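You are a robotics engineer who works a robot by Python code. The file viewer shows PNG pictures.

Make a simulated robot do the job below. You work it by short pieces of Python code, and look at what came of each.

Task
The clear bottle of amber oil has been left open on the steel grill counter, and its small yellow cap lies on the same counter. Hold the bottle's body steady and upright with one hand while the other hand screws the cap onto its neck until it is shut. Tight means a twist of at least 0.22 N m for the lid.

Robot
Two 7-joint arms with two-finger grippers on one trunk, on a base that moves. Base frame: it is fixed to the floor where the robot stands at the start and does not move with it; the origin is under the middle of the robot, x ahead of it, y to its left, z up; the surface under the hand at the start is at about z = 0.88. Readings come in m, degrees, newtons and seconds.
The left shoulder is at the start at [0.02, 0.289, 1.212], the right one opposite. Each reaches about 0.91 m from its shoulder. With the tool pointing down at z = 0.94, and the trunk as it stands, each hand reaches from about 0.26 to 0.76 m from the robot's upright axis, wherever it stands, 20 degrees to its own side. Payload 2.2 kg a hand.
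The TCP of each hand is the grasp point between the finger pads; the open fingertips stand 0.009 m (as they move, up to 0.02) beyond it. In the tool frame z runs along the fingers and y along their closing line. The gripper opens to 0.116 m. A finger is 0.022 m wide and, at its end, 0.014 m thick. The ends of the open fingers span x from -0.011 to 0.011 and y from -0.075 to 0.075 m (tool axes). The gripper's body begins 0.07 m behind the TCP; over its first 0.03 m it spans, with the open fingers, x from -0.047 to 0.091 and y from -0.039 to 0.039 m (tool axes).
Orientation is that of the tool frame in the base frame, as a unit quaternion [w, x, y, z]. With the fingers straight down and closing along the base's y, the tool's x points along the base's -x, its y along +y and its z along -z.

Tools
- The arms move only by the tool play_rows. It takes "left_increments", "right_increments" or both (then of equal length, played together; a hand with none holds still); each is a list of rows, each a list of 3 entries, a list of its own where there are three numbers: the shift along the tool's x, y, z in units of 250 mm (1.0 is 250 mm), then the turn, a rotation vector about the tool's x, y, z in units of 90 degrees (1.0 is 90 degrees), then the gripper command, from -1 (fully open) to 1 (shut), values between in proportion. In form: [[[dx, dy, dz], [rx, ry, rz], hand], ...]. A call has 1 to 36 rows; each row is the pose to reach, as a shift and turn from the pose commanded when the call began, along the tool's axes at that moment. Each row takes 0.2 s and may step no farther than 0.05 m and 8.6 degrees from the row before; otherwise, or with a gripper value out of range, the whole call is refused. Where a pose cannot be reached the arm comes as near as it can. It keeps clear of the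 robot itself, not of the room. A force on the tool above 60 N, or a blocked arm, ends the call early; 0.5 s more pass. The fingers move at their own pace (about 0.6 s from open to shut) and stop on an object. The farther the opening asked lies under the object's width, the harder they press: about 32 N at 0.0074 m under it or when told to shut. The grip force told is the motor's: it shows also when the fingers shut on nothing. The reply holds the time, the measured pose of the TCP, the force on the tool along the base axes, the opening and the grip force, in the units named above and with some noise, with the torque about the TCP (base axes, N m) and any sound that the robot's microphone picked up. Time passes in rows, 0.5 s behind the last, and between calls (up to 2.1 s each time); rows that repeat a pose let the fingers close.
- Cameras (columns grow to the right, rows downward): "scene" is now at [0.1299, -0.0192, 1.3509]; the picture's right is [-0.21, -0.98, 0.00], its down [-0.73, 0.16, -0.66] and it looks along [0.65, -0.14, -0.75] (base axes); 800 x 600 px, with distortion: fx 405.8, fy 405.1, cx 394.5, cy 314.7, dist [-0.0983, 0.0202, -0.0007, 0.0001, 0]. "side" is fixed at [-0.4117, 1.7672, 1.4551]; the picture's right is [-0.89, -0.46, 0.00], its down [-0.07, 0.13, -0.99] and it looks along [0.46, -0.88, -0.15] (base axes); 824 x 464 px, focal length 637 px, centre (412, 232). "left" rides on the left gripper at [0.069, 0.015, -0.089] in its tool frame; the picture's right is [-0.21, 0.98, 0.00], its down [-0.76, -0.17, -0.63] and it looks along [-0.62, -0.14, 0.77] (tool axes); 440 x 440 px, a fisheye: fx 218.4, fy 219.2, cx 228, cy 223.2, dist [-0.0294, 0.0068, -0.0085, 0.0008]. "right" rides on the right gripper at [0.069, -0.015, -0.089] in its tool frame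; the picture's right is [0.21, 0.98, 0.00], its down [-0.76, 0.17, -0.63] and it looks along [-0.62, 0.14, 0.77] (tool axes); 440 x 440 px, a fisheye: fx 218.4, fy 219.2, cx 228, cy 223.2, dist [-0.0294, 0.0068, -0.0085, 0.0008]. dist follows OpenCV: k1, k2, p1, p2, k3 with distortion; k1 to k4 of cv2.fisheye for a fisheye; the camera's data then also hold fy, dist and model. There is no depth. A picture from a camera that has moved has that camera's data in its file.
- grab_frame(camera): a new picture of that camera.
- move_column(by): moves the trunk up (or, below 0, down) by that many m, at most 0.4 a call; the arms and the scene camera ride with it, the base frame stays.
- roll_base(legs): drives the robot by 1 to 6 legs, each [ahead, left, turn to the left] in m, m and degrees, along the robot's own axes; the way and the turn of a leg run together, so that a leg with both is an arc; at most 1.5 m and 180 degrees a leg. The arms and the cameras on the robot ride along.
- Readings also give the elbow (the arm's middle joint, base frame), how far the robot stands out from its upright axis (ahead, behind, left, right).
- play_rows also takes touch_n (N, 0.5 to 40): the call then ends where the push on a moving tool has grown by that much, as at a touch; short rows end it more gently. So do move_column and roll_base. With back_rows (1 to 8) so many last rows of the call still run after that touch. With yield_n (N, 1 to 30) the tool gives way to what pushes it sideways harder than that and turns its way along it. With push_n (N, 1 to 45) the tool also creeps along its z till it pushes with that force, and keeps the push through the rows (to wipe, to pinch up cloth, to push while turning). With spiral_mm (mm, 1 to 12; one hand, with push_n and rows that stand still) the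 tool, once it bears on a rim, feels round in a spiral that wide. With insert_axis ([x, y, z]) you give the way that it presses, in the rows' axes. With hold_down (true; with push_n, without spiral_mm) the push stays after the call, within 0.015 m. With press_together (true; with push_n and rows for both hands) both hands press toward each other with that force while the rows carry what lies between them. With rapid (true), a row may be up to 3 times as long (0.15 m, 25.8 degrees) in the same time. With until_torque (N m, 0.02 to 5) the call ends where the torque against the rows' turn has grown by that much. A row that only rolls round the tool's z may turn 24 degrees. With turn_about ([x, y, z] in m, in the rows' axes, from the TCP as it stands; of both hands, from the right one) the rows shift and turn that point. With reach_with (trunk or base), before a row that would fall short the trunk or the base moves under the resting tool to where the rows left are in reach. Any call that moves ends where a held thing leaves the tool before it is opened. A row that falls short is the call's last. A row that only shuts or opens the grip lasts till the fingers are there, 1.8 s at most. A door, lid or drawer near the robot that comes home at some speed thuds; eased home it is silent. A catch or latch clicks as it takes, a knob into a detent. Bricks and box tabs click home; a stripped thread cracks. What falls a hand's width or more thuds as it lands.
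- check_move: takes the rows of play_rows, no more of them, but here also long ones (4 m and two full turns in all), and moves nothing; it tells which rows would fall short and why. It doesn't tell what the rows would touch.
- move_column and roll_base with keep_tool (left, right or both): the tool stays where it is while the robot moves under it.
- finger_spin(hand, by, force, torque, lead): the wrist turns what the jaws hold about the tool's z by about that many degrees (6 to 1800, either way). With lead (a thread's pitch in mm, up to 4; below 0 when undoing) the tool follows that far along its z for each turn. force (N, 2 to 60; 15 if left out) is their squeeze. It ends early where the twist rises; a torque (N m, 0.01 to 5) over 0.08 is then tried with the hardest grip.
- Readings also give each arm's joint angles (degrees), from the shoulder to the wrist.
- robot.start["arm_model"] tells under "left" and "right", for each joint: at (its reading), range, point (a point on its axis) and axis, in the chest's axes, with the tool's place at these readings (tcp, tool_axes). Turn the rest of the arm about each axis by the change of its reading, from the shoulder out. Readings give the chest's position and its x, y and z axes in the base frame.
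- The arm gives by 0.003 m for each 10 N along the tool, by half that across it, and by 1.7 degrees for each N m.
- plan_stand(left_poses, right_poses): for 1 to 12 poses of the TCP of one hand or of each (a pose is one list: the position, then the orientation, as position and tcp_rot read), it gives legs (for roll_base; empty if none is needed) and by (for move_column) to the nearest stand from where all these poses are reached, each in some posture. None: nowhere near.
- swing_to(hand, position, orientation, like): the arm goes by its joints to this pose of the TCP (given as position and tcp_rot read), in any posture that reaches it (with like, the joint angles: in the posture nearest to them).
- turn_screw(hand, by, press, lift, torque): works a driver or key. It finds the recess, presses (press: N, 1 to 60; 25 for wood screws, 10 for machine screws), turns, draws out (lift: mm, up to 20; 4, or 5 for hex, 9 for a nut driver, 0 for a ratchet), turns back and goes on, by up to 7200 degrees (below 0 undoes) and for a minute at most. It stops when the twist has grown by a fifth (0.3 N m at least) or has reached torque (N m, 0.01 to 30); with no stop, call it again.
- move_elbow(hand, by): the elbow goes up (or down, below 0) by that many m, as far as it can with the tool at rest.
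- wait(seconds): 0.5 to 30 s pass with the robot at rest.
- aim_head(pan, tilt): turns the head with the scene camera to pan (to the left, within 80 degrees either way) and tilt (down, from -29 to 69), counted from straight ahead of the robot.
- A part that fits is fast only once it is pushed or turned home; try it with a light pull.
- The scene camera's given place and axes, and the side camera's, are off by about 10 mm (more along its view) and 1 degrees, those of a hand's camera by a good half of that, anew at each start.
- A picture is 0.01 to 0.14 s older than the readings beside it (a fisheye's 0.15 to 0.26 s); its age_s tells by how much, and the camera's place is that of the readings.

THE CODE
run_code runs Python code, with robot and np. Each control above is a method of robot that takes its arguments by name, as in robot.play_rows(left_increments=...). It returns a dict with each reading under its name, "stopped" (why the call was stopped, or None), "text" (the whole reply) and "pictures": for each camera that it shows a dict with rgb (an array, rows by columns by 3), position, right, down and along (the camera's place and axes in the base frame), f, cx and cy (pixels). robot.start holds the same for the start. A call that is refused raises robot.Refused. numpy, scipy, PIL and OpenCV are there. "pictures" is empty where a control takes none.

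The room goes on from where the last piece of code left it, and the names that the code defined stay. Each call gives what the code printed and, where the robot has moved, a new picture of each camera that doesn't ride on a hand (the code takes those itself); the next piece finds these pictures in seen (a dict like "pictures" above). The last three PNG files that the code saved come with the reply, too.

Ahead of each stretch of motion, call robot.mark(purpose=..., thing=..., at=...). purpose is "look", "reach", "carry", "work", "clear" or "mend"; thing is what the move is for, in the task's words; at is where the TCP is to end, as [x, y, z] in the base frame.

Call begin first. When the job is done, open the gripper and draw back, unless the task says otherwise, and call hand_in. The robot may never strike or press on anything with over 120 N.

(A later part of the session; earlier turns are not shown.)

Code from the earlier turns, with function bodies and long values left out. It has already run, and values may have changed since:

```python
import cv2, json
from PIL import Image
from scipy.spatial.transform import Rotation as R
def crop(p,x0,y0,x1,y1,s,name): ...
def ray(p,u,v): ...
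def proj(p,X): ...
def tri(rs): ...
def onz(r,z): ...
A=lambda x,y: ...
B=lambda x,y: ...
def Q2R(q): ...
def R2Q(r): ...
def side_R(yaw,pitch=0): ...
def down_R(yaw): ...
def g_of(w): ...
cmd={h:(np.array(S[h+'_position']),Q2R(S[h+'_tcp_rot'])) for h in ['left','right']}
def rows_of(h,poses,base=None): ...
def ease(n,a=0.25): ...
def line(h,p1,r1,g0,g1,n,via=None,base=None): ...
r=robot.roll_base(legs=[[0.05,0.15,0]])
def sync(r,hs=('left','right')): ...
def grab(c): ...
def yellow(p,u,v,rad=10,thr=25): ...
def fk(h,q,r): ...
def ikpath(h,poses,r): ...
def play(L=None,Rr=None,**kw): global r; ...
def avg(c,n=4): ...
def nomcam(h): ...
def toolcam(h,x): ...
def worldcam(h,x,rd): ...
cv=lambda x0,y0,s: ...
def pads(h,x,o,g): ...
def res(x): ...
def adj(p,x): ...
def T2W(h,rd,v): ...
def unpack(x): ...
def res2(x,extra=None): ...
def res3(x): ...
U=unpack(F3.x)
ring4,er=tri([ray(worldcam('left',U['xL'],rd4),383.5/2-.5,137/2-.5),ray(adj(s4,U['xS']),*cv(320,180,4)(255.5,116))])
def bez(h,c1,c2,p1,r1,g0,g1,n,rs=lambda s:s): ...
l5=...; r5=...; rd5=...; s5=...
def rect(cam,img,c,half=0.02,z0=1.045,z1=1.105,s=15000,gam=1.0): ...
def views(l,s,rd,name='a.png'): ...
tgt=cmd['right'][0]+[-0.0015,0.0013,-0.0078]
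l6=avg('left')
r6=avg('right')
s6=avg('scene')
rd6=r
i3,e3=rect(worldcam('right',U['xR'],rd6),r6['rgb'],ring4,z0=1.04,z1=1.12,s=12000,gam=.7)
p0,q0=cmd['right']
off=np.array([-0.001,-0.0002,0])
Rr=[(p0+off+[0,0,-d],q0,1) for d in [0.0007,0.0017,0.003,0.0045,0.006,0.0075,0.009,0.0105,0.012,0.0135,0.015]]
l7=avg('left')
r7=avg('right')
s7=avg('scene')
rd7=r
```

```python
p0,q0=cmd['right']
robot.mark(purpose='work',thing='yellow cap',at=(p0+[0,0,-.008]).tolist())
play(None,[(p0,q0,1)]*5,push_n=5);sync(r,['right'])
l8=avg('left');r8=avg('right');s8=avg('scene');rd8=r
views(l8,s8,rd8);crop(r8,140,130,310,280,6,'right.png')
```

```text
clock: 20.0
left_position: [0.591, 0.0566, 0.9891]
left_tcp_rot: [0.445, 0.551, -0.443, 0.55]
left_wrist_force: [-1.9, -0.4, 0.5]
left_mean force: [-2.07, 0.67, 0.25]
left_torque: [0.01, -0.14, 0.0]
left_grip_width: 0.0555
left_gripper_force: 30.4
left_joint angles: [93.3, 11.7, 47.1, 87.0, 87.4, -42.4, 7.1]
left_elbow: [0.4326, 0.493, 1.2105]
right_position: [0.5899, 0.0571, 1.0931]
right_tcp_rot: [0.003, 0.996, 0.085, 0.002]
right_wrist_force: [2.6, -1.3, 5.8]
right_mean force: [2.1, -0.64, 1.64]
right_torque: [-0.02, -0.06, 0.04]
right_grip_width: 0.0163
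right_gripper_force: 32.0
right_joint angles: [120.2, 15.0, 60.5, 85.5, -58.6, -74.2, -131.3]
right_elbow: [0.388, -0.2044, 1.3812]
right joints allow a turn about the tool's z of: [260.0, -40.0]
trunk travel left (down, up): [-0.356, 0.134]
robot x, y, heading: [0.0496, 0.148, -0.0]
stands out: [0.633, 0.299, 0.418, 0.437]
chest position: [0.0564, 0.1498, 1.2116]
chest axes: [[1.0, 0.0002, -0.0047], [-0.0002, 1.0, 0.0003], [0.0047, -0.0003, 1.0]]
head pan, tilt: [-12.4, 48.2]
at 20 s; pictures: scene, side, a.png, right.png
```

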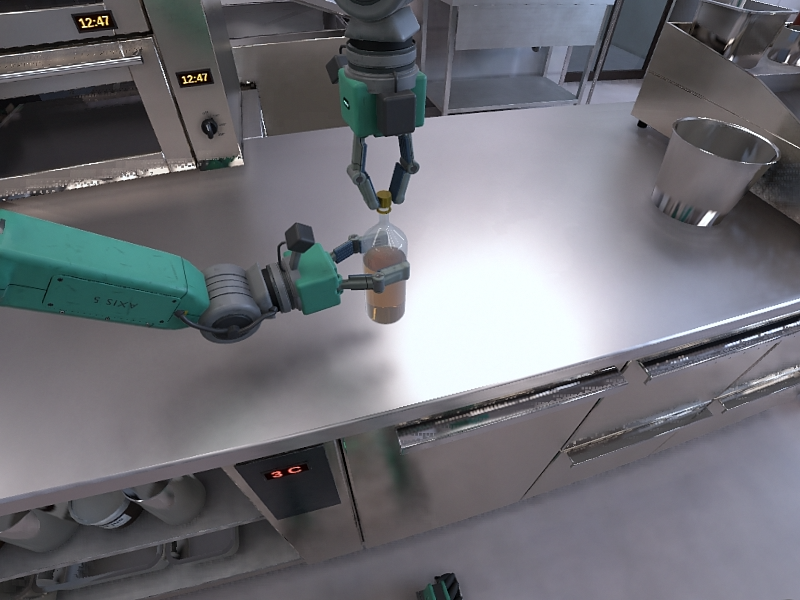

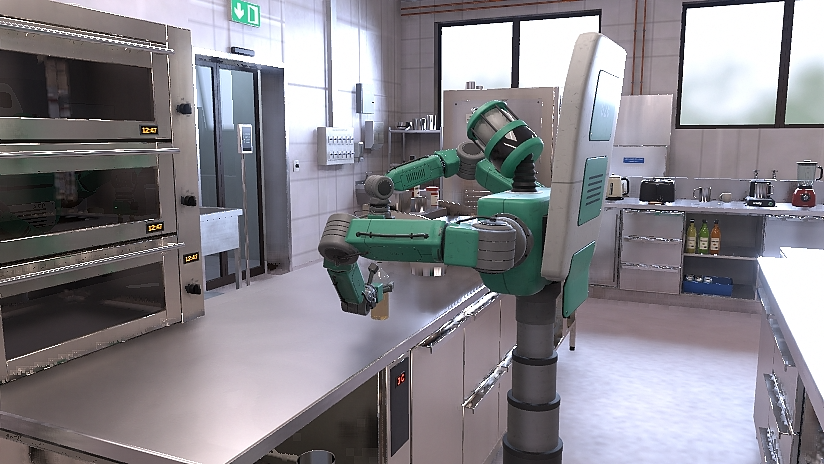

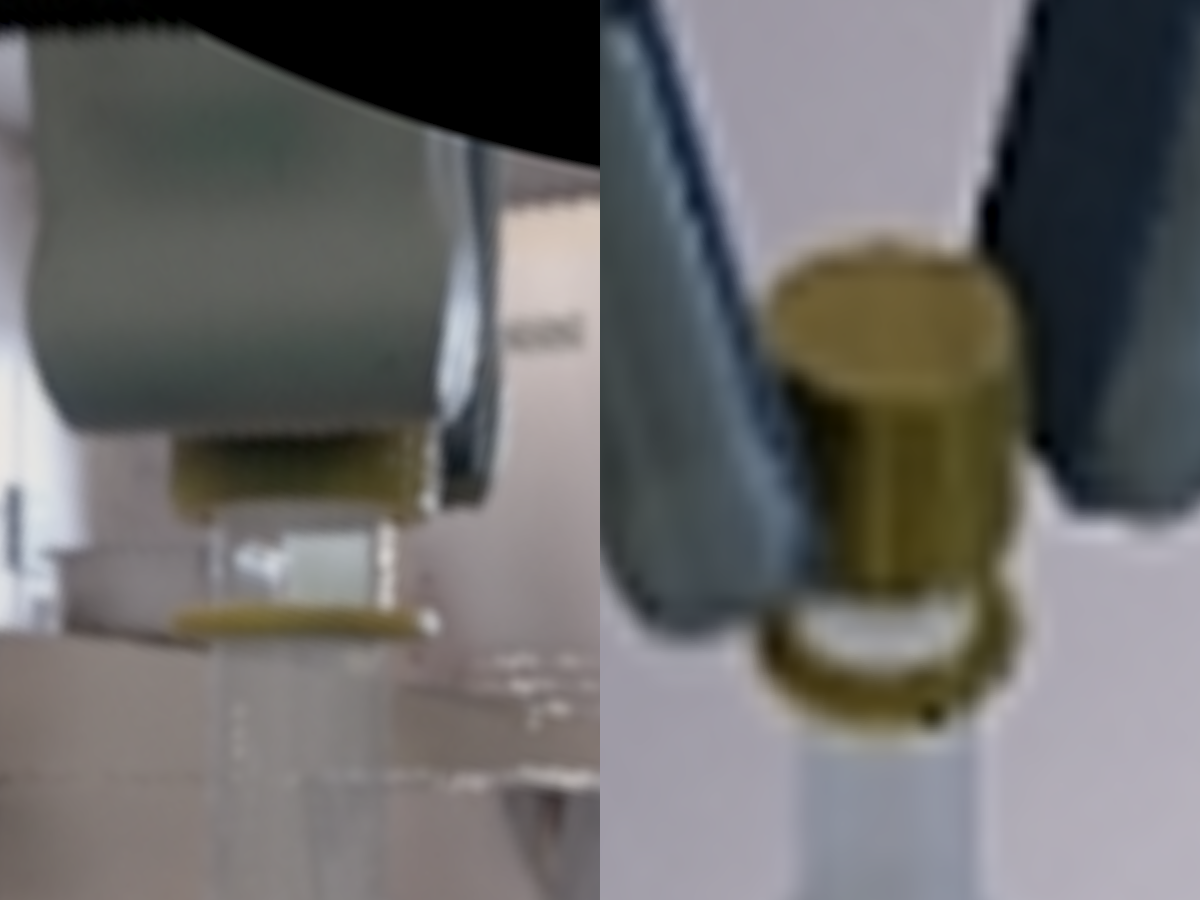

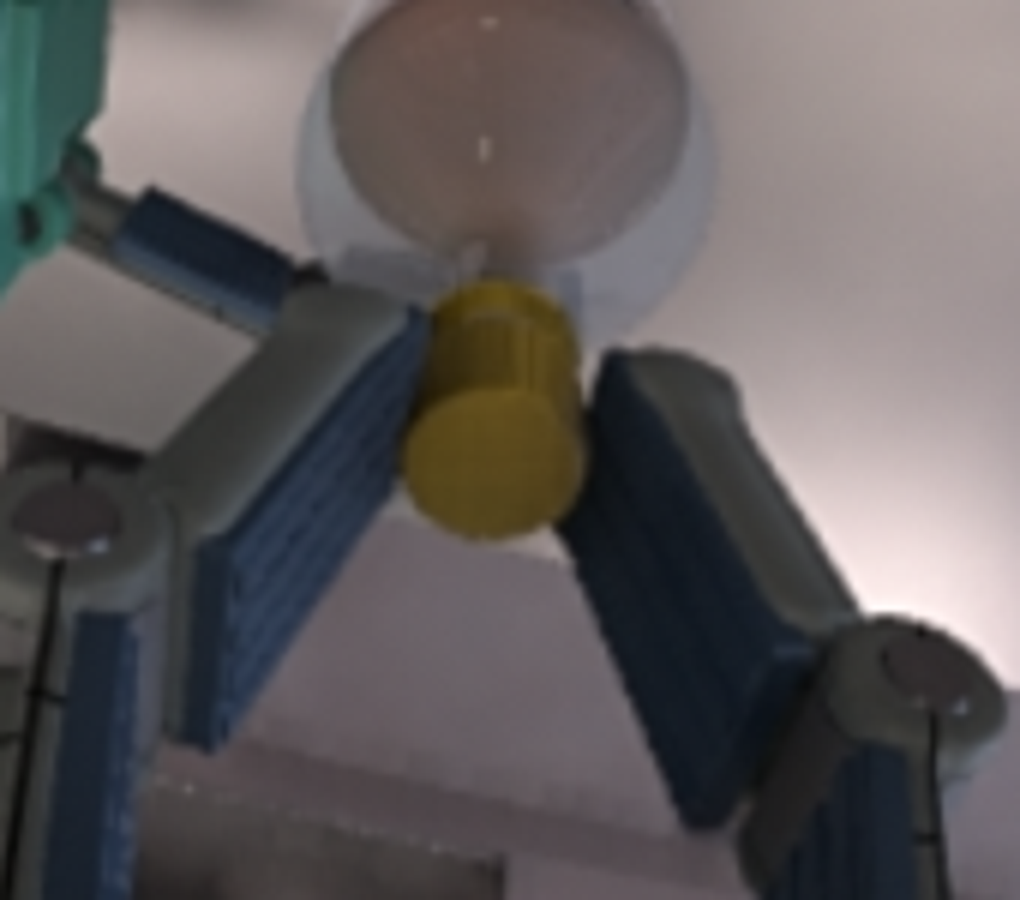

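```python
def twist(total,n,g,off=(0,0,0),a=.15):
    p0,q0=cmd['right']
    return [(p0+np.array(off),q0*R.from_rotvec([0,0,np.radians(total*s)]),g) for s in ease(n,a)]
Rr=twist(255,19,1,off=(0.0005,-0.0002,0))
ck=robot.check_move(right_increments=rows_of('right',Rr))['text'];print(ck)
if ck.startswith('every row'):
    robot.mark(purpose='work',thing='yellow cap',at=(cmd['right'][0]+[0,0,-.002]).tolist())
    play(None,Rr,push_n=4,until_torque=0.25);sync(r,['right'])
    l9=avg('left');r9=avg('right');s9=avg('scene');rd9=r
    views(l9,s9,rd9);crop(r9,140,130,310,280,6,'right.png')
```

```text
right hand would fall short: row 13, 14, 15, 16, 17, 18, 19 (row 13: joint 7 at its end (1 is at the shoulder); short by 0.0 m and 130.0 degrees; another posture of the arm reaches the last pose; with reach_with the robot looks for a place from which the rows are in reach)
at 20 s; pictures: scene, side
```

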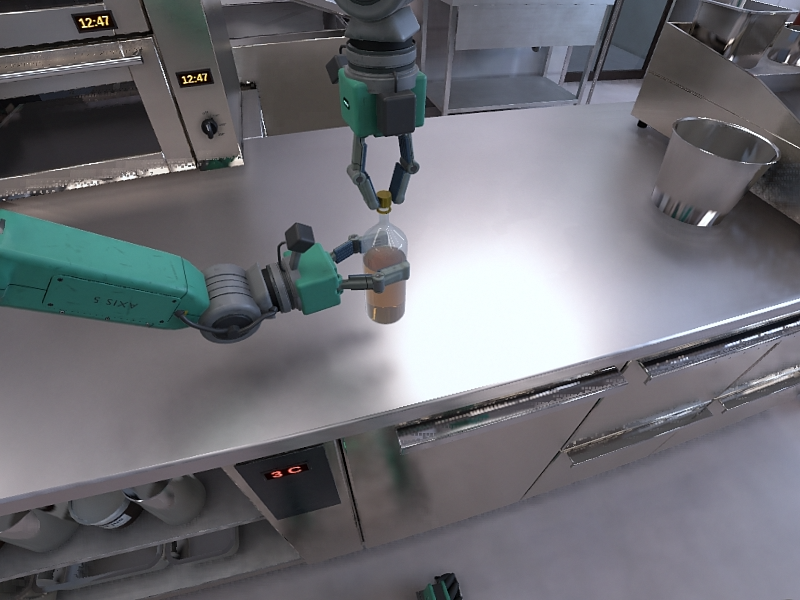

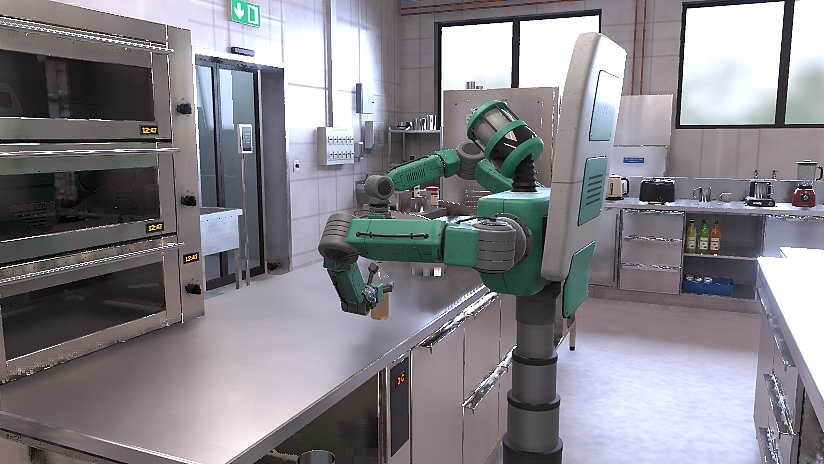

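```python
def twrows(total,n,g,off=(0,0,0),a=.15):
    o=(cmd['right'][1].inv().apply(np.array(off,float))/.25).tolist()
    return [[o,[0,0,float(total*s/90)],float(g)] for s in ease(n,a)]
rows=twrows(255,19,1,off=(0.0005,-0.0002,0))
ck=robot.check_move(right_increments=rows)['text'];print(ck)
if ck.startswith('every row'):
    robot.mark(purpose='work',thing='yellow cap',at=(cmd['right'][0]+[0,0,-.002]).tolist())
    r=robot.play_rows(right_increments=rows,push_n=4,until_torque=0.25);print(r['text']);sync(r,['right'])
    l9=avg('left');r9=avg('right');s9=avg('scene');rd9=r
    views(l9,s9,rd9);crop(r9,140,130,310,280,6,'right.png')
```

```text
every row is in reach
clock: 24.2
left_position: [0.5917, 0.0576, 0.989]
left_tcp_rot: [0.448, 0.549, -0.443, 0.549]
left_wrist_force: [-1.3, -1.1, -0.1]
left_torque: [-0.04, -0.02, -0.25]
left_grip_width: 0.0555
left_gripper_force: 30.5
left_joint angles: [93.4, 11.5, 46.9, 86.6, 86.8, -42.7, 8.1]
left_elbow: [0.4324, 0.4889, 1.2126]
right_position: [0.5911, 0.0584, 1.0902]
right_tcp_rot: [0.002, 0.537, 0.843, -0.002]
right_wrist_force: [1.1, 0.1, 3.6]
right_torque: [0.06, -0.09, 0.23]
right_grip_width: 0.0163
right_gripper_force: 31.9
right_joint angles: [142.8, -17.1, 11.8, 85.5, 7.2, -54.3, 80.7]
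right_elbow: [0.3037, -0.0232, 1.4706]
right joints allow a turn about the tool's z of: [0.0, -300.0]
trunk travel left (down, up): [-0.356, 0.134]
robot x, y, heading: [0.0495, 0.148, -0.0]
stands out: [0.593, 0.3, 0.418, 0.36]
chest position: [0.0564, 0.1512, 1.2122]
chest axes: [[1.0, 0.0002, -0.0046], [-0.0002, 1.0, -0.0006], [0.0046, 0.0006, 1.0]]
head pan, tilt: [-12.4, 48.2]
at 24 s; pictures: scene, side, a.png, right.png
```

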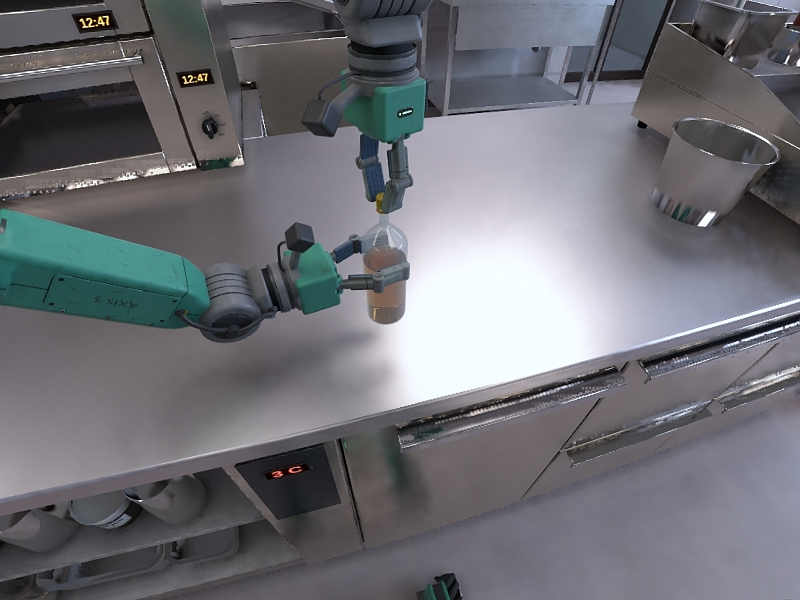

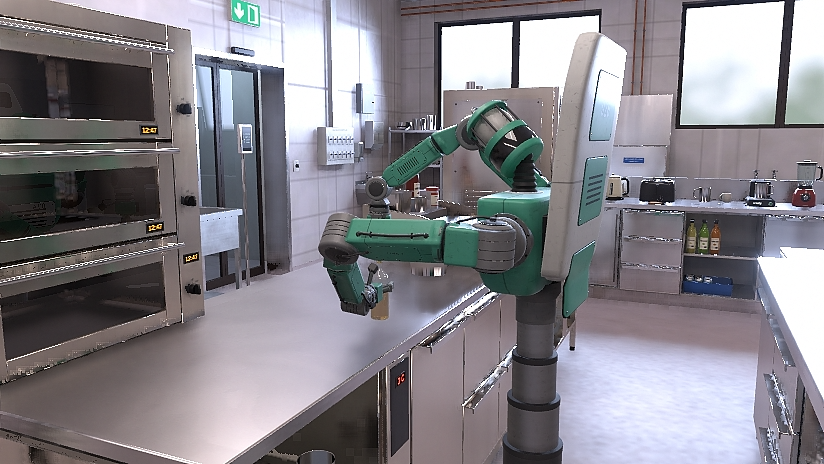

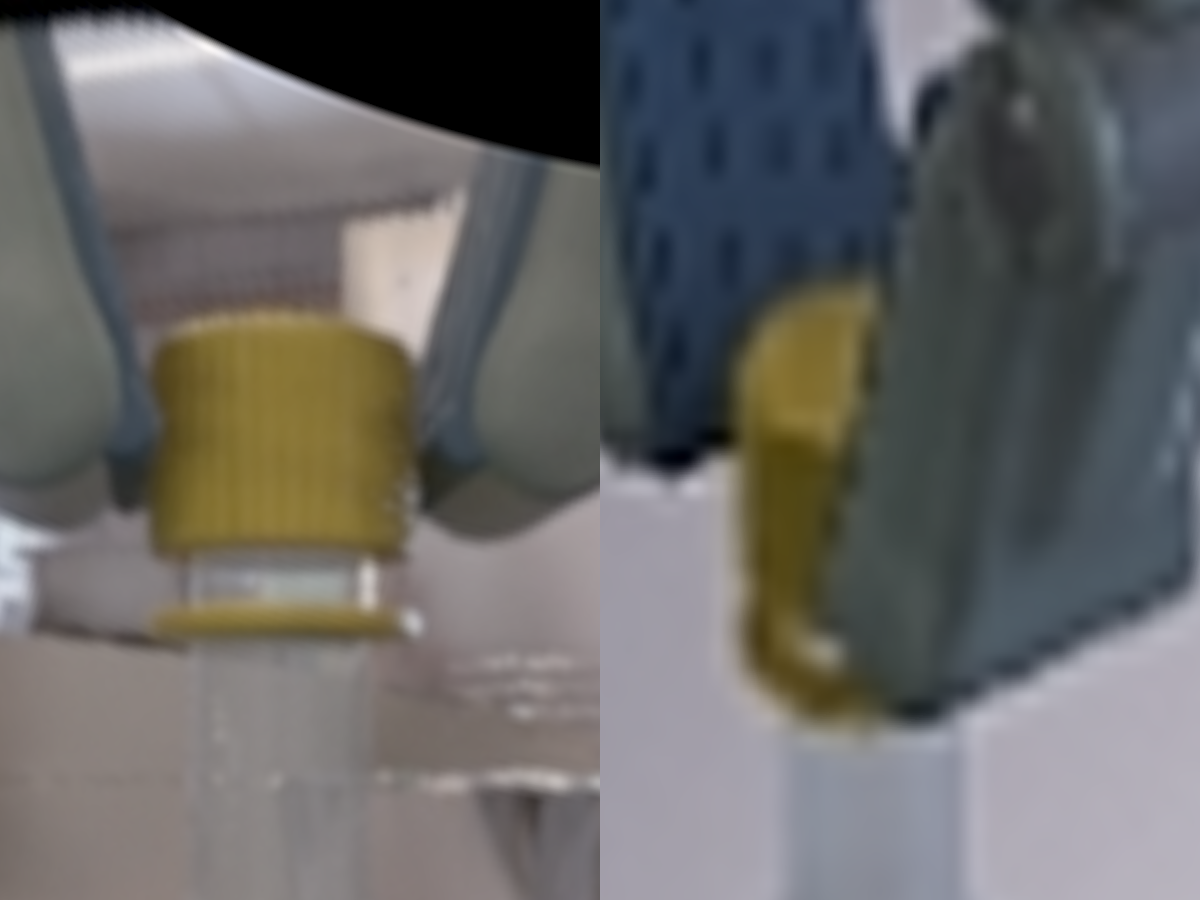

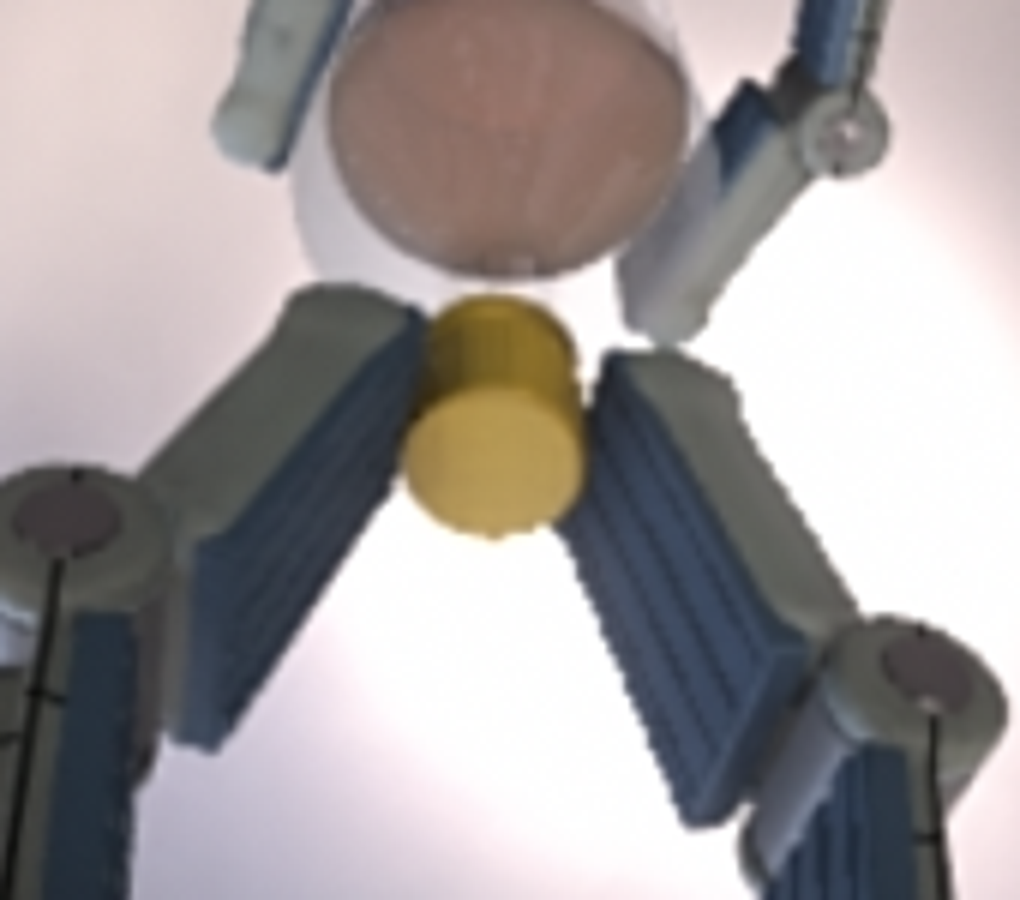

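```python
g=robot.grab_frame(camera='left');print(g['text'],list(g.keys()))
for t in [4,8,14,25]:print(t,robot.check_move(right_increments=twrows(t,6,1))['text'])
```

```text
taken ['stopped', 'text', 'taken', 'pictures']
4 every row is in reach
8 every row is in reach
14 every row is in reach
25 every row is in reach
at 24 s; pictures: scene, side
```

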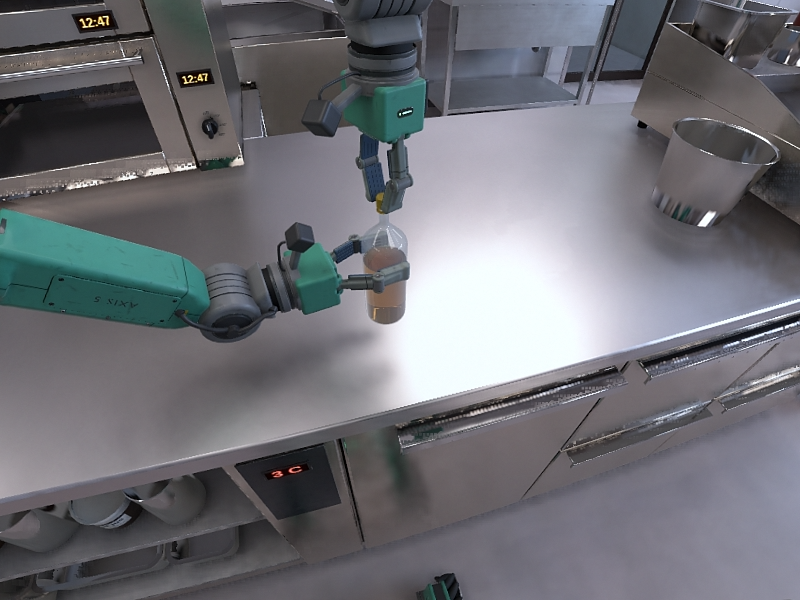

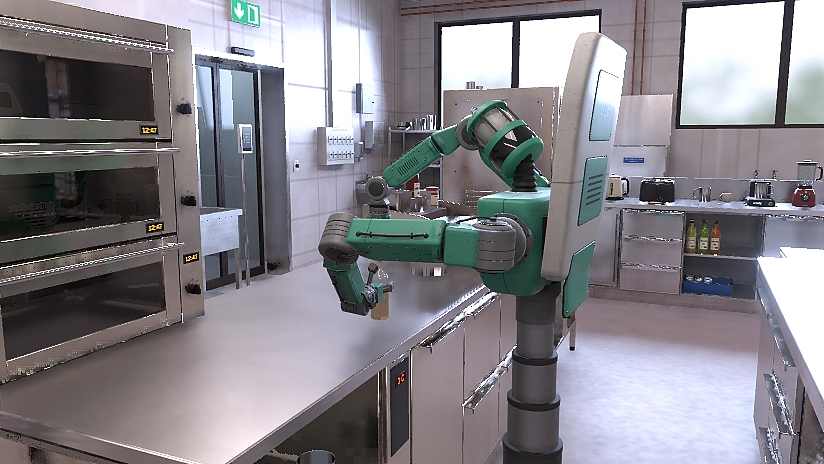

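```python
robot.mark(purpose='work',thing='yellow cap',at=cmd['right'][0].tolist())
r=robot.play_rows(right_increments=twrows(10,8,1,a=.05),until_torque=0.09);print(r['text']);sync(r,['right'])
l10=avg('left');r10=avg('right');s10=avg('scene');rd10=r
views(l10,s10,rd10);crop(l10,0,0,440,440,2,'left.png')
```

```text
clock: 26.1
left_position: [0.5917, 0.0571, 0.9889]
left_tcp_rot: [0.447, 0.55, -0.445, 0.547]
left_wrist_force: [-1.1, -1.5, -0.3]
left_torque: [0.05, -0.05, -0.25]
left_grip_width: 0.0555
left_gripper_force: 30.6
left_joint angles: [93.6, 11.4, 46.8, 86.7, 86.8, -42.5, 8.1]
left_elbow: [0.4323, 0.4868, 1.2147]
right_position: [0.591, 0.0581, 1.0901]
right_tcp_rot: [-0.001, 0.609, 0.793, 0.0]
right_wrist_force: [1.6, 1.0, 4.1]
right_torque: [0.0, -0.06, 0.26]
right_grip_width: 0.0163
right_gripper_force: 31.5
right_joint angles: [141.5, -12.4, 17.0, 85.3, -1.5, -54.4, 96.9]
right_elbow: [0.3122, -0.0485, 1.4732]
right joints allow a turn about the tool's z of: [20.0, -310.0]
trunk travel left (down, up): [-0.356, 0.134]
robot x, y, heading: [0.0495, 0.148, -0.0]
stands out: [0.596, 0.3, 0.417, 0.356]
chest position: [0.0564, 0.151, 1.2118]
chest axes: [[1.0, 0.0002, -0.0046], [-0.0002, 1.0, -0.0004], [0.0046, 0.0004, 1.0]]
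head pan, tilt: [-12.4, 48.2]
at 26 s; pictures: scene, side, a.png, left.png
```

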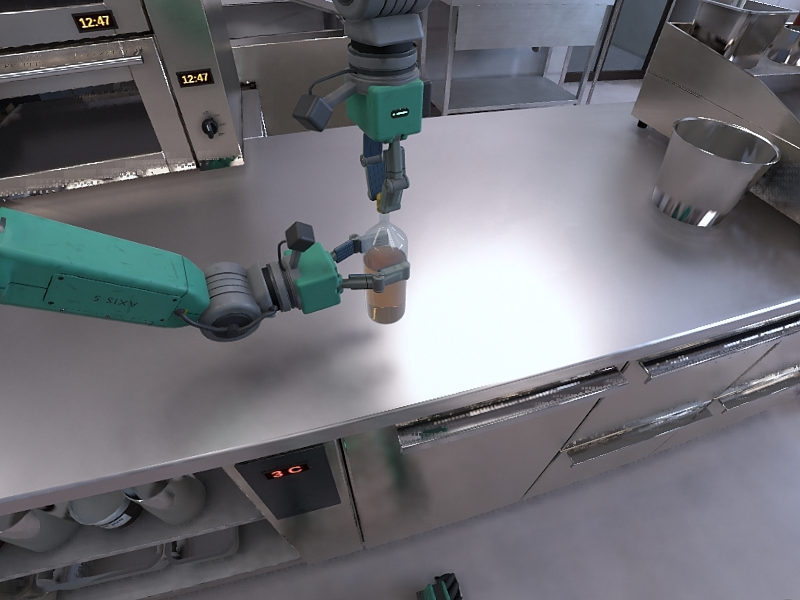

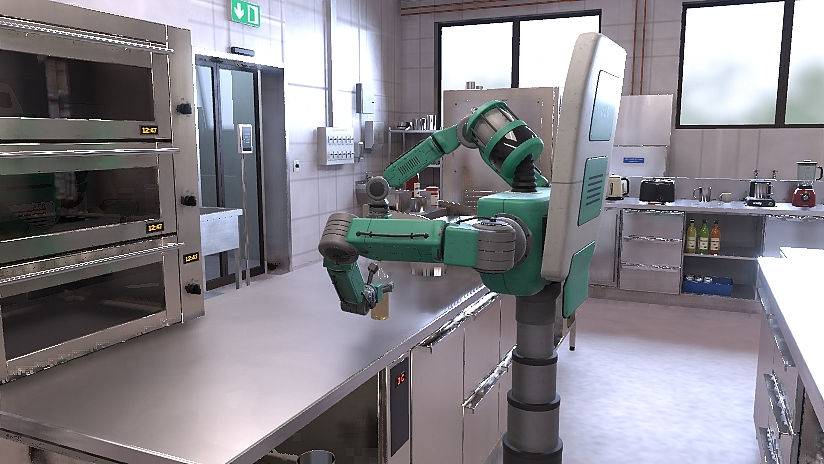

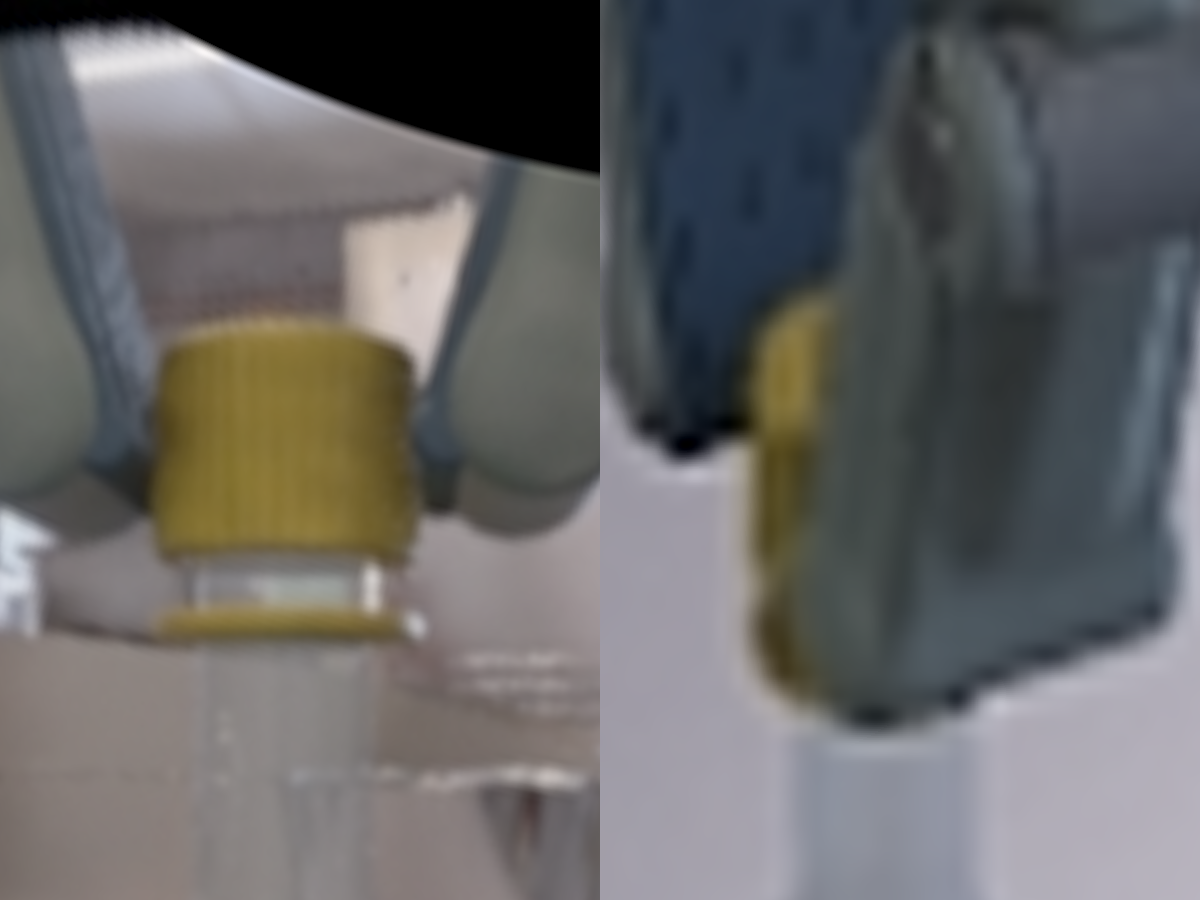

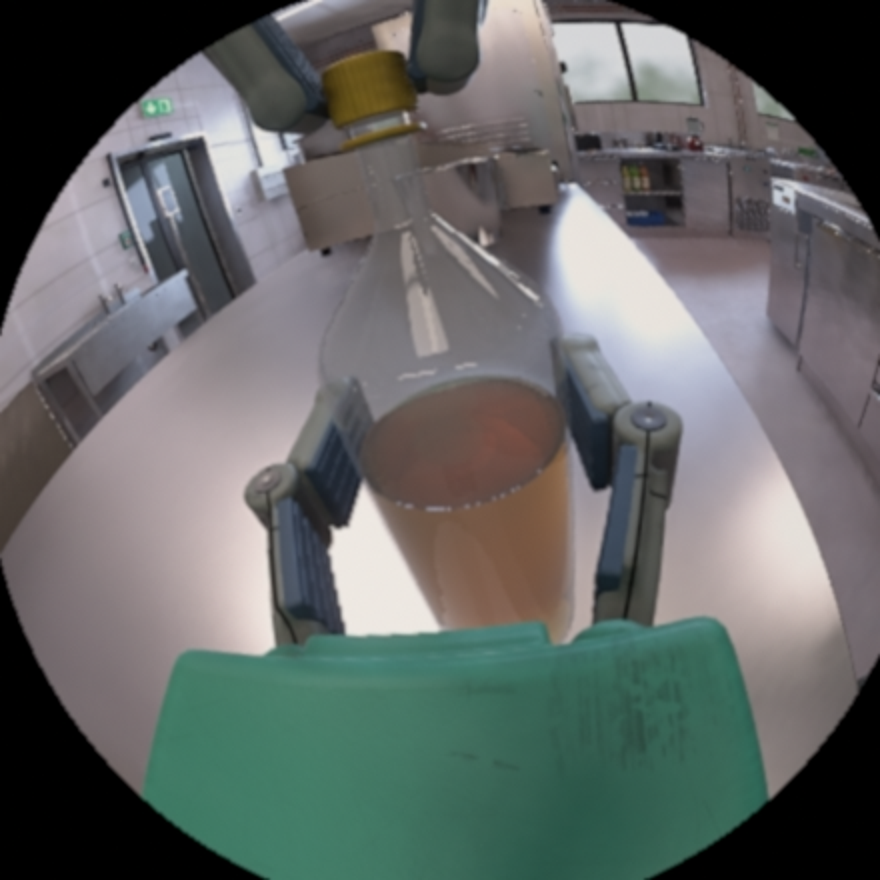

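```python
camL=worldcam('left',U['xL'],rd8)
ims=[rect(camL,l['rgb'],ring4,half=.012,z0=1.058,z1=1.088,s=15000)[0] for l in (l6,l8,l9,l10)]
Image.fromarray(np.clip(np.hstack(ims).astype(float)*1.6,0,255).astype(np.uint8)).save('a.png')
import matplotlib;matplotlib.use('Agg');import matplotlib.pyplot as plt
from scipy.ndimage import gaussian_filter1d as gf
fig,ax=plt.subplots(3,1,figsize=(11,10))
th=np.radians(np.arange(-70,70,.25))
def unwrap(cam,img,c,axis,zs,rad=.0086):
    d=cam['position']-c;d-=axis*(d@axis);d/=np.linalg.norm(d);e=np.cross(axis,d)
    X=c+rad*(np.cos(th)[None,:,None]*d+np.sin(th)[None,:,None]*e)+np.array(zs)[:,None,None]*axis
    m=proj(cam,X.reshape(-1,3)).reshape(len(zs),len(th),2).astype(np.float32)
    o=cv2.remap(np.asarray(img,np.float32),m[...,0],m[...,1],cv2.INTER_CUBIC)[...,:2].mean((0,2));return o/gf(o,30)-1
for n,l in (('9',l9),('10',l10)):ax[0].plot(np.degrees(th),unwrap(camL,l['rgb'],np.r_[ring4[:2],0],np.array([0,0,1.]),np.linspace(1.070,1.080,40)),label=n)
for n,l in (('7',r7),('8',r8),('9',r9),('10',r10)):ax[1].plot(np.degrees(th),unwrap(toolcam('right',U['xR']),l['rgb'],np.array([0.0003,0,0]),np.array([0,0,-1.]),np.linspace(.012,.019,30)),label=n)
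for n,im in zip(('6','8','9','10'),ims):ax[2].plot(1.088-(np.arange(im.shape[0])+.5)/15000,im[:,150:210,2].mean(1),label=n)
for x in ax:x.legend();x.grid()
plt.tight_layout();plt.savefig('b.png')
Image.fromarray(np.hstack([np.asarray(Image.fromarray(np.clip(l['rgb']*k,0,255).astype(np.uint8)).crop((200,172,245,225)).resize((450,530),Image.BICUBIC)) for l,k in ((r8,2.2),(r9,1.4),(r10,1.4))])).save('c.png')
```

```text
Traceback (most recent call last):
  File "code24", line 4, in <module>
    import matplotlib;matplotlib.use('Agg');import matplotlib.pyplot as plt
    ^^^^^^^^^^^^^^^^^
ModuleNotFoundError: No module named 'matplotlib'
at 26 s; pictures: a.png
```

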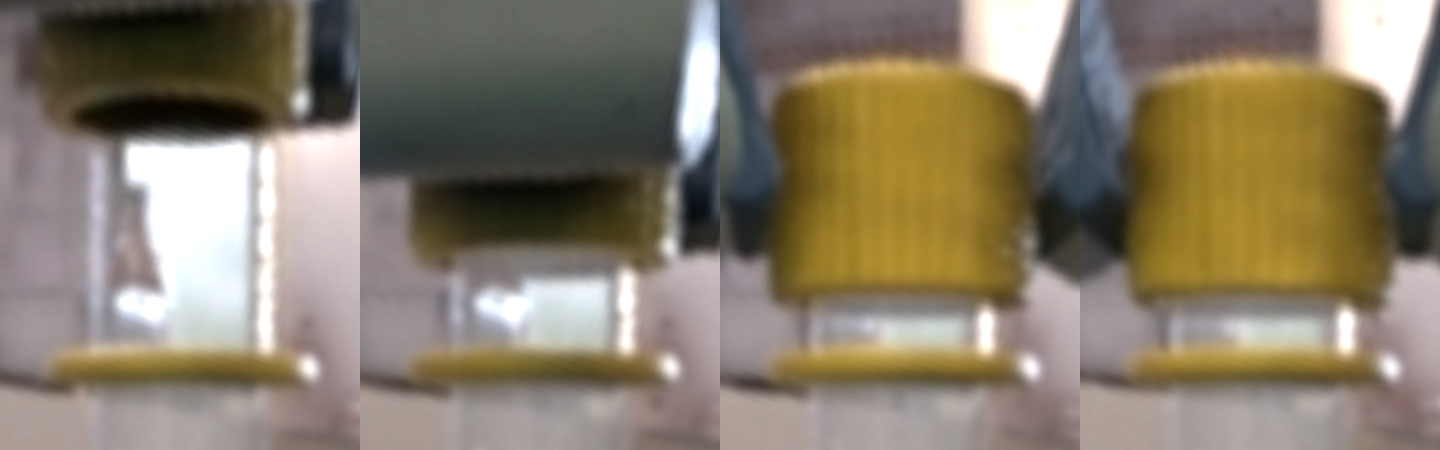

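```python
from scipy.ndimage import gaussian_filter1d as gf
th=np.radians(np.arange(-55,55,.25))
def unwrap(cam,img,c,axis,zs,rad=.0086):
    d=cam['position']-c;d-=axis*(d@axis);d/=np.linalg.norm(d);e=np.cross(axis,d)
    X=c+rad*(np.cos(th)[None,:,None]*d+np.sin(th)[None,:,None]*e)+np.array(zs)[:,None,None]*axis
    m=proj(cam,X.reshape(-1,3)).reshape(len(zs),len(th),2).astype(np.float32)
    o=cv2.remap(np.asarray(img,np.float32),m[...,0],m[...,1],cv2.INTER_CUBIC)[...,:2].mean((0,2));return o/gf(o,24)-1
PL=[unwrap(camL,l['rgb'],np.r_[ring4[:2],0],np.array([0,0,1.]),np.linspace(1.070,1.080,40)) for l in (l9,l10)]
PR=[unwrap(toolcam('right',U['xR']),l['rgb'],np.array([0.0003,0,0]),np.array([0,0,-1.]),-np.linspace(.011,.019,30)) for l in (r7,r8,r9,r10)]
cv_=np.full((900,1320,3),255,np.uint8)
for i,p in enumerate(PL+PR):
    y=75+150*i-p/np.abs(p).max()*70;cv2.polylines(cv_,[np.stack([np.arange(len(p))*3,y],1).astype(np.int32)],False,(200*(i%2),0,200*(1-i%2)),2)
for x in range(60,1320,120):cv2.line(cv_,(x,0),(x,900),(200,200,200),1)
Image.fromarray(cv_).save('b.png')
for n,(p,q) in (('left 9-10',PL),('right 9-10',PR[2:])):
    print(n,[(s/4,round(float(np.corrcoef(p[60:-60],np.roll(q,-s)[60:-60])[0,1]),2)) for s in range(-52,53,4)])
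for n,im in zip(('8','9','10'),ims[1:]):
    pr=im[:,170:230,2].astype(float).mean(1);d=gf(pr,3,order=1);k=np.arange(225,325);w=np.clip(d[k],0,None)**3;print(n,1.088-((k*w).sum()/w.sum())/15000)
Image.fromarray(np.hstack([np.asarray(Image.fromarray(np.clip(l['rgb']*k,0,255).astype(np.uint8)).crop((200,172,245,225)).resize((450,530),Image.BICUBIC)) for l,k in ((r8,2.2),(r9,1.4),(r10,1.4))])).save('c.png')
```

```text
left 9-10 [(-13.0, 0.48), (-12.0, 0.3), (-11.0, -0.05), (-10.0, -0.42), (-9.0, -0.65), (-8.0, -0.61), (-7.0, -0.31), (-6.0, 0.16), (-5.0, 0.62), (-4.0, 0.92), (-3.0, 0.93), (-2.0, 0.65), (-1.0, 0.17), (0.0, -0.31), (1.0, -0.63), (2.0, -0.68), (3.0, -0.46), (4.0, -0.07), (5.0, 0.34), (6.0, 0.59), (7.0, 0.62), (8.0, 0.41), (9.0, 0.06), (10.0, -0.26), (11.0, -0.44), (12.0, -0.42), (13.0, -0.23)]
right 9-10 [(-13.0, 0.06), (-12.0, 0.09), (-11.0, 0.09), (-10.0, 0.08), (-9.0, 0.04), (-8.0, -0.03), (-7.0, -0.11), (-6.0, -0.21), (-5.0, -0.29), (-4.0, -0.31), (-3.0, -0.27), (-2.0, -0.18), (-1.0, -0.07), (0.0, 0.03), (1.0, 0.09), (2.0, 0.11), (3.0, 0.09), (4.0, 0.04), (5.0, -0.02), (6.0, -0.08), (7.0, -0.13), (8.0, -0.15), (9.0, -0.16), (10.0, -0.15), (11.0, -0.12), (12.0, -0.1), (13.0, -0.07)]
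8 1.0698465351196302
9 1.0673021993405432
10 1.0673075457823444
at 26 s; pictures: b.png, c.png
```

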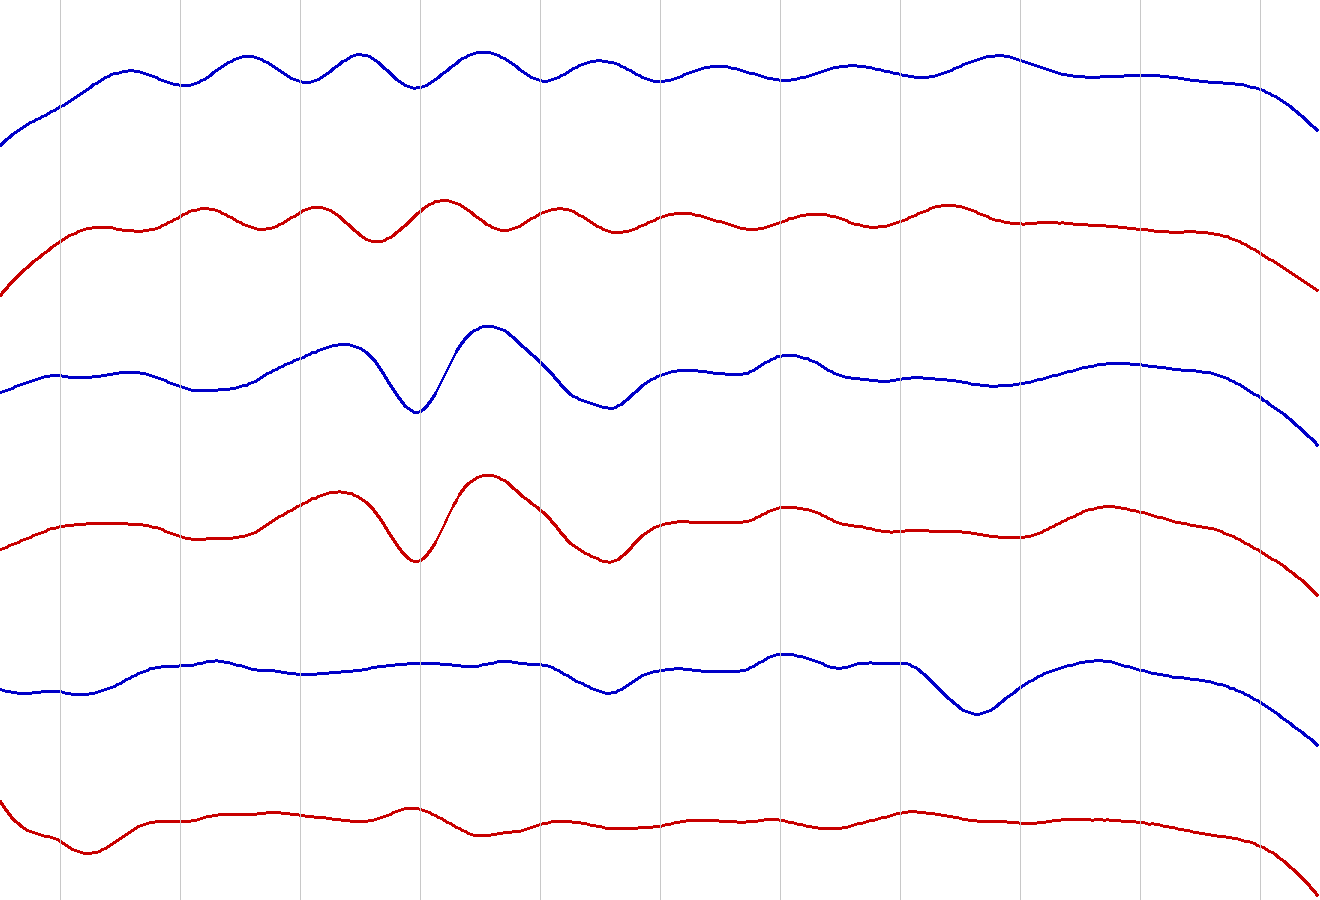

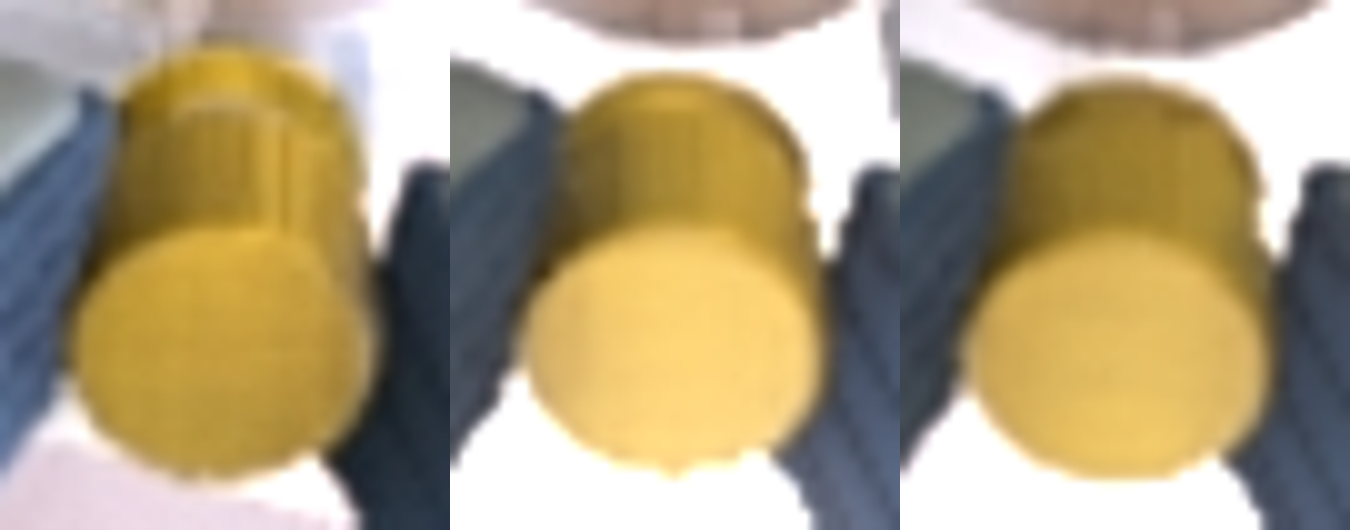

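```python
robot.mark(purpose='work',thing='yellow cap',at=cmd['right'][0].tolist())
r=robot.play_rows(right_increments=twrows(16,8,1,a=.05),until_torque=0.1);print(r['text']);sync(r,['right'])
l11=avg('left');s11=avg('scene');rd11=r
views(l11,s11,rd11)
def cmpcap(la_,lb_):
    p,q=[unwrap(camL,l['rgb'],np.r_[ring4[:2],0],np.array([0,0,1.]),np.linspace(1.070,1.080,40)) for l in (la_,lb_)]
    print([(s/4,round(float(np.corrcoef(p[80:-80],np.roll(q,-s)[80:-80])[0,1]),2)) for s in range(-72,21,4)])
    for l in (la_,lb_):
        im=rect(camL,l['rgb'],ring4,half=.012,z0=1.058,z1=1.088,s=15000)[0]
        pr=im[:,170:230,2].astype(float).mean(1);d=gf(pr,3,order=1);k=np.arange(225,325);w=np.clip(d[k],0,None)**3;k2=np.arange(330,375);w2=np.clip(-d[k2],0,None)**3
        print('cap edge',1.088-((k*w).sum()/w.sum())/15000,'ring edge',1.088-((k2*w2).sum()/w2.sum())/15000)
    c_=np.full((300,1320,3),255,np.uint8)
    for i,x in enumerate((p,q)):cv2.polylines(c_,[np.stack([np.arange(len(x))*3,75+150*i-x*1200],1).astype(np.int32)],False,(200*i,0,200*(1-i)),2)
    for x in range(60,1320,120):cv2.line(c_,(x,0),(x,900),(200,200,200),1)
    Image.fromarray(c_).save('b.png')
cmpcap(l10,l11)
```

```text
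clock: 28.9
left_position: [0.5904, 0.0583, 0.9883]
left_tcp_rot: [0.449, 0.549, -0.446, 0.546]
left_wrist_force: [-0.3, -0.8, 0.0]
left_torque: [0.03, -0.08, -0.09]
left_grip_width: 0.0555
left_gripper_force: 30.5
left_joint angles: [93.7, 11.3, 46.7, 86.5, 86.4, -42.6, 8.7]
left_elbow: [0.4323, 0.4868, 1.2147]
right_position: [0.5913, 0.0581, 1.0899]
right_tcp_rot: [-0.001, 0.699, 0.715, 0.002]
right_wrist_force: [1.0, 1.1, 2.7]
right_torque: [0.03, -0.02, 0.07]
right_grip_width: 0.0163
right_gripper_force: 32.6
right_joint angles: [141.7, -12.6, 16.7, 85.4, -0.9, -54.2, 110.0]
right_elbow: [0.3119, -0.0498, 1.469]
right joints allow a turn about the tool's z of: [20.0, -320.0]
trunk travel left (down, up): [-0.356, 0.134]
robot x, y, heading: [0.0495, 0.148, -0.0]
stands out: [0.596, 0.3, 0.417, 0.357]
chest position: [0.0563, 0.1517, 1.2121]
chest axes: [[1.0, 0.0002, -0.0049], [-0.0002, 1.0, -0.0004], [0.0049, 0.0004, 1.0]]
head pan, tilt: [-12.4, 48.2]
stopped in row 8 (right hand): the torque grew by the amount asked; the commanded pose is now the measured one
[(-18.0, 0.4), (-17.0, 0.6), (-16.0, 0.61), (-15.0, 0.4), (-14.0, 0.01), (-13.0, -0.41), (-12.0, -0.69), (-11.0, -0.74), (-10.0, -0.5), (-9.0, -0.07), (-8.0, 0.4), (-7.0, 0.75), (-6.0, 0.85), (-5.0, 0.66), (-4.0, 0.25), (-3.0, -0.21), (-2.0, -0.53), (-1.0, -0.6), (0.0, -0.44), (1.0, -0.14), (2.0, 0.21), (3.0, 0.45), (4.0, 0.51), (5.0, 0.38)]
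cap edge 1.0673075457823444 ring edge 1.0646474303515314
cap edge 1.067452513615783 ring edge 1.0646115595711019
at 29 s; pictures: scene, side, a.png, b.png
```

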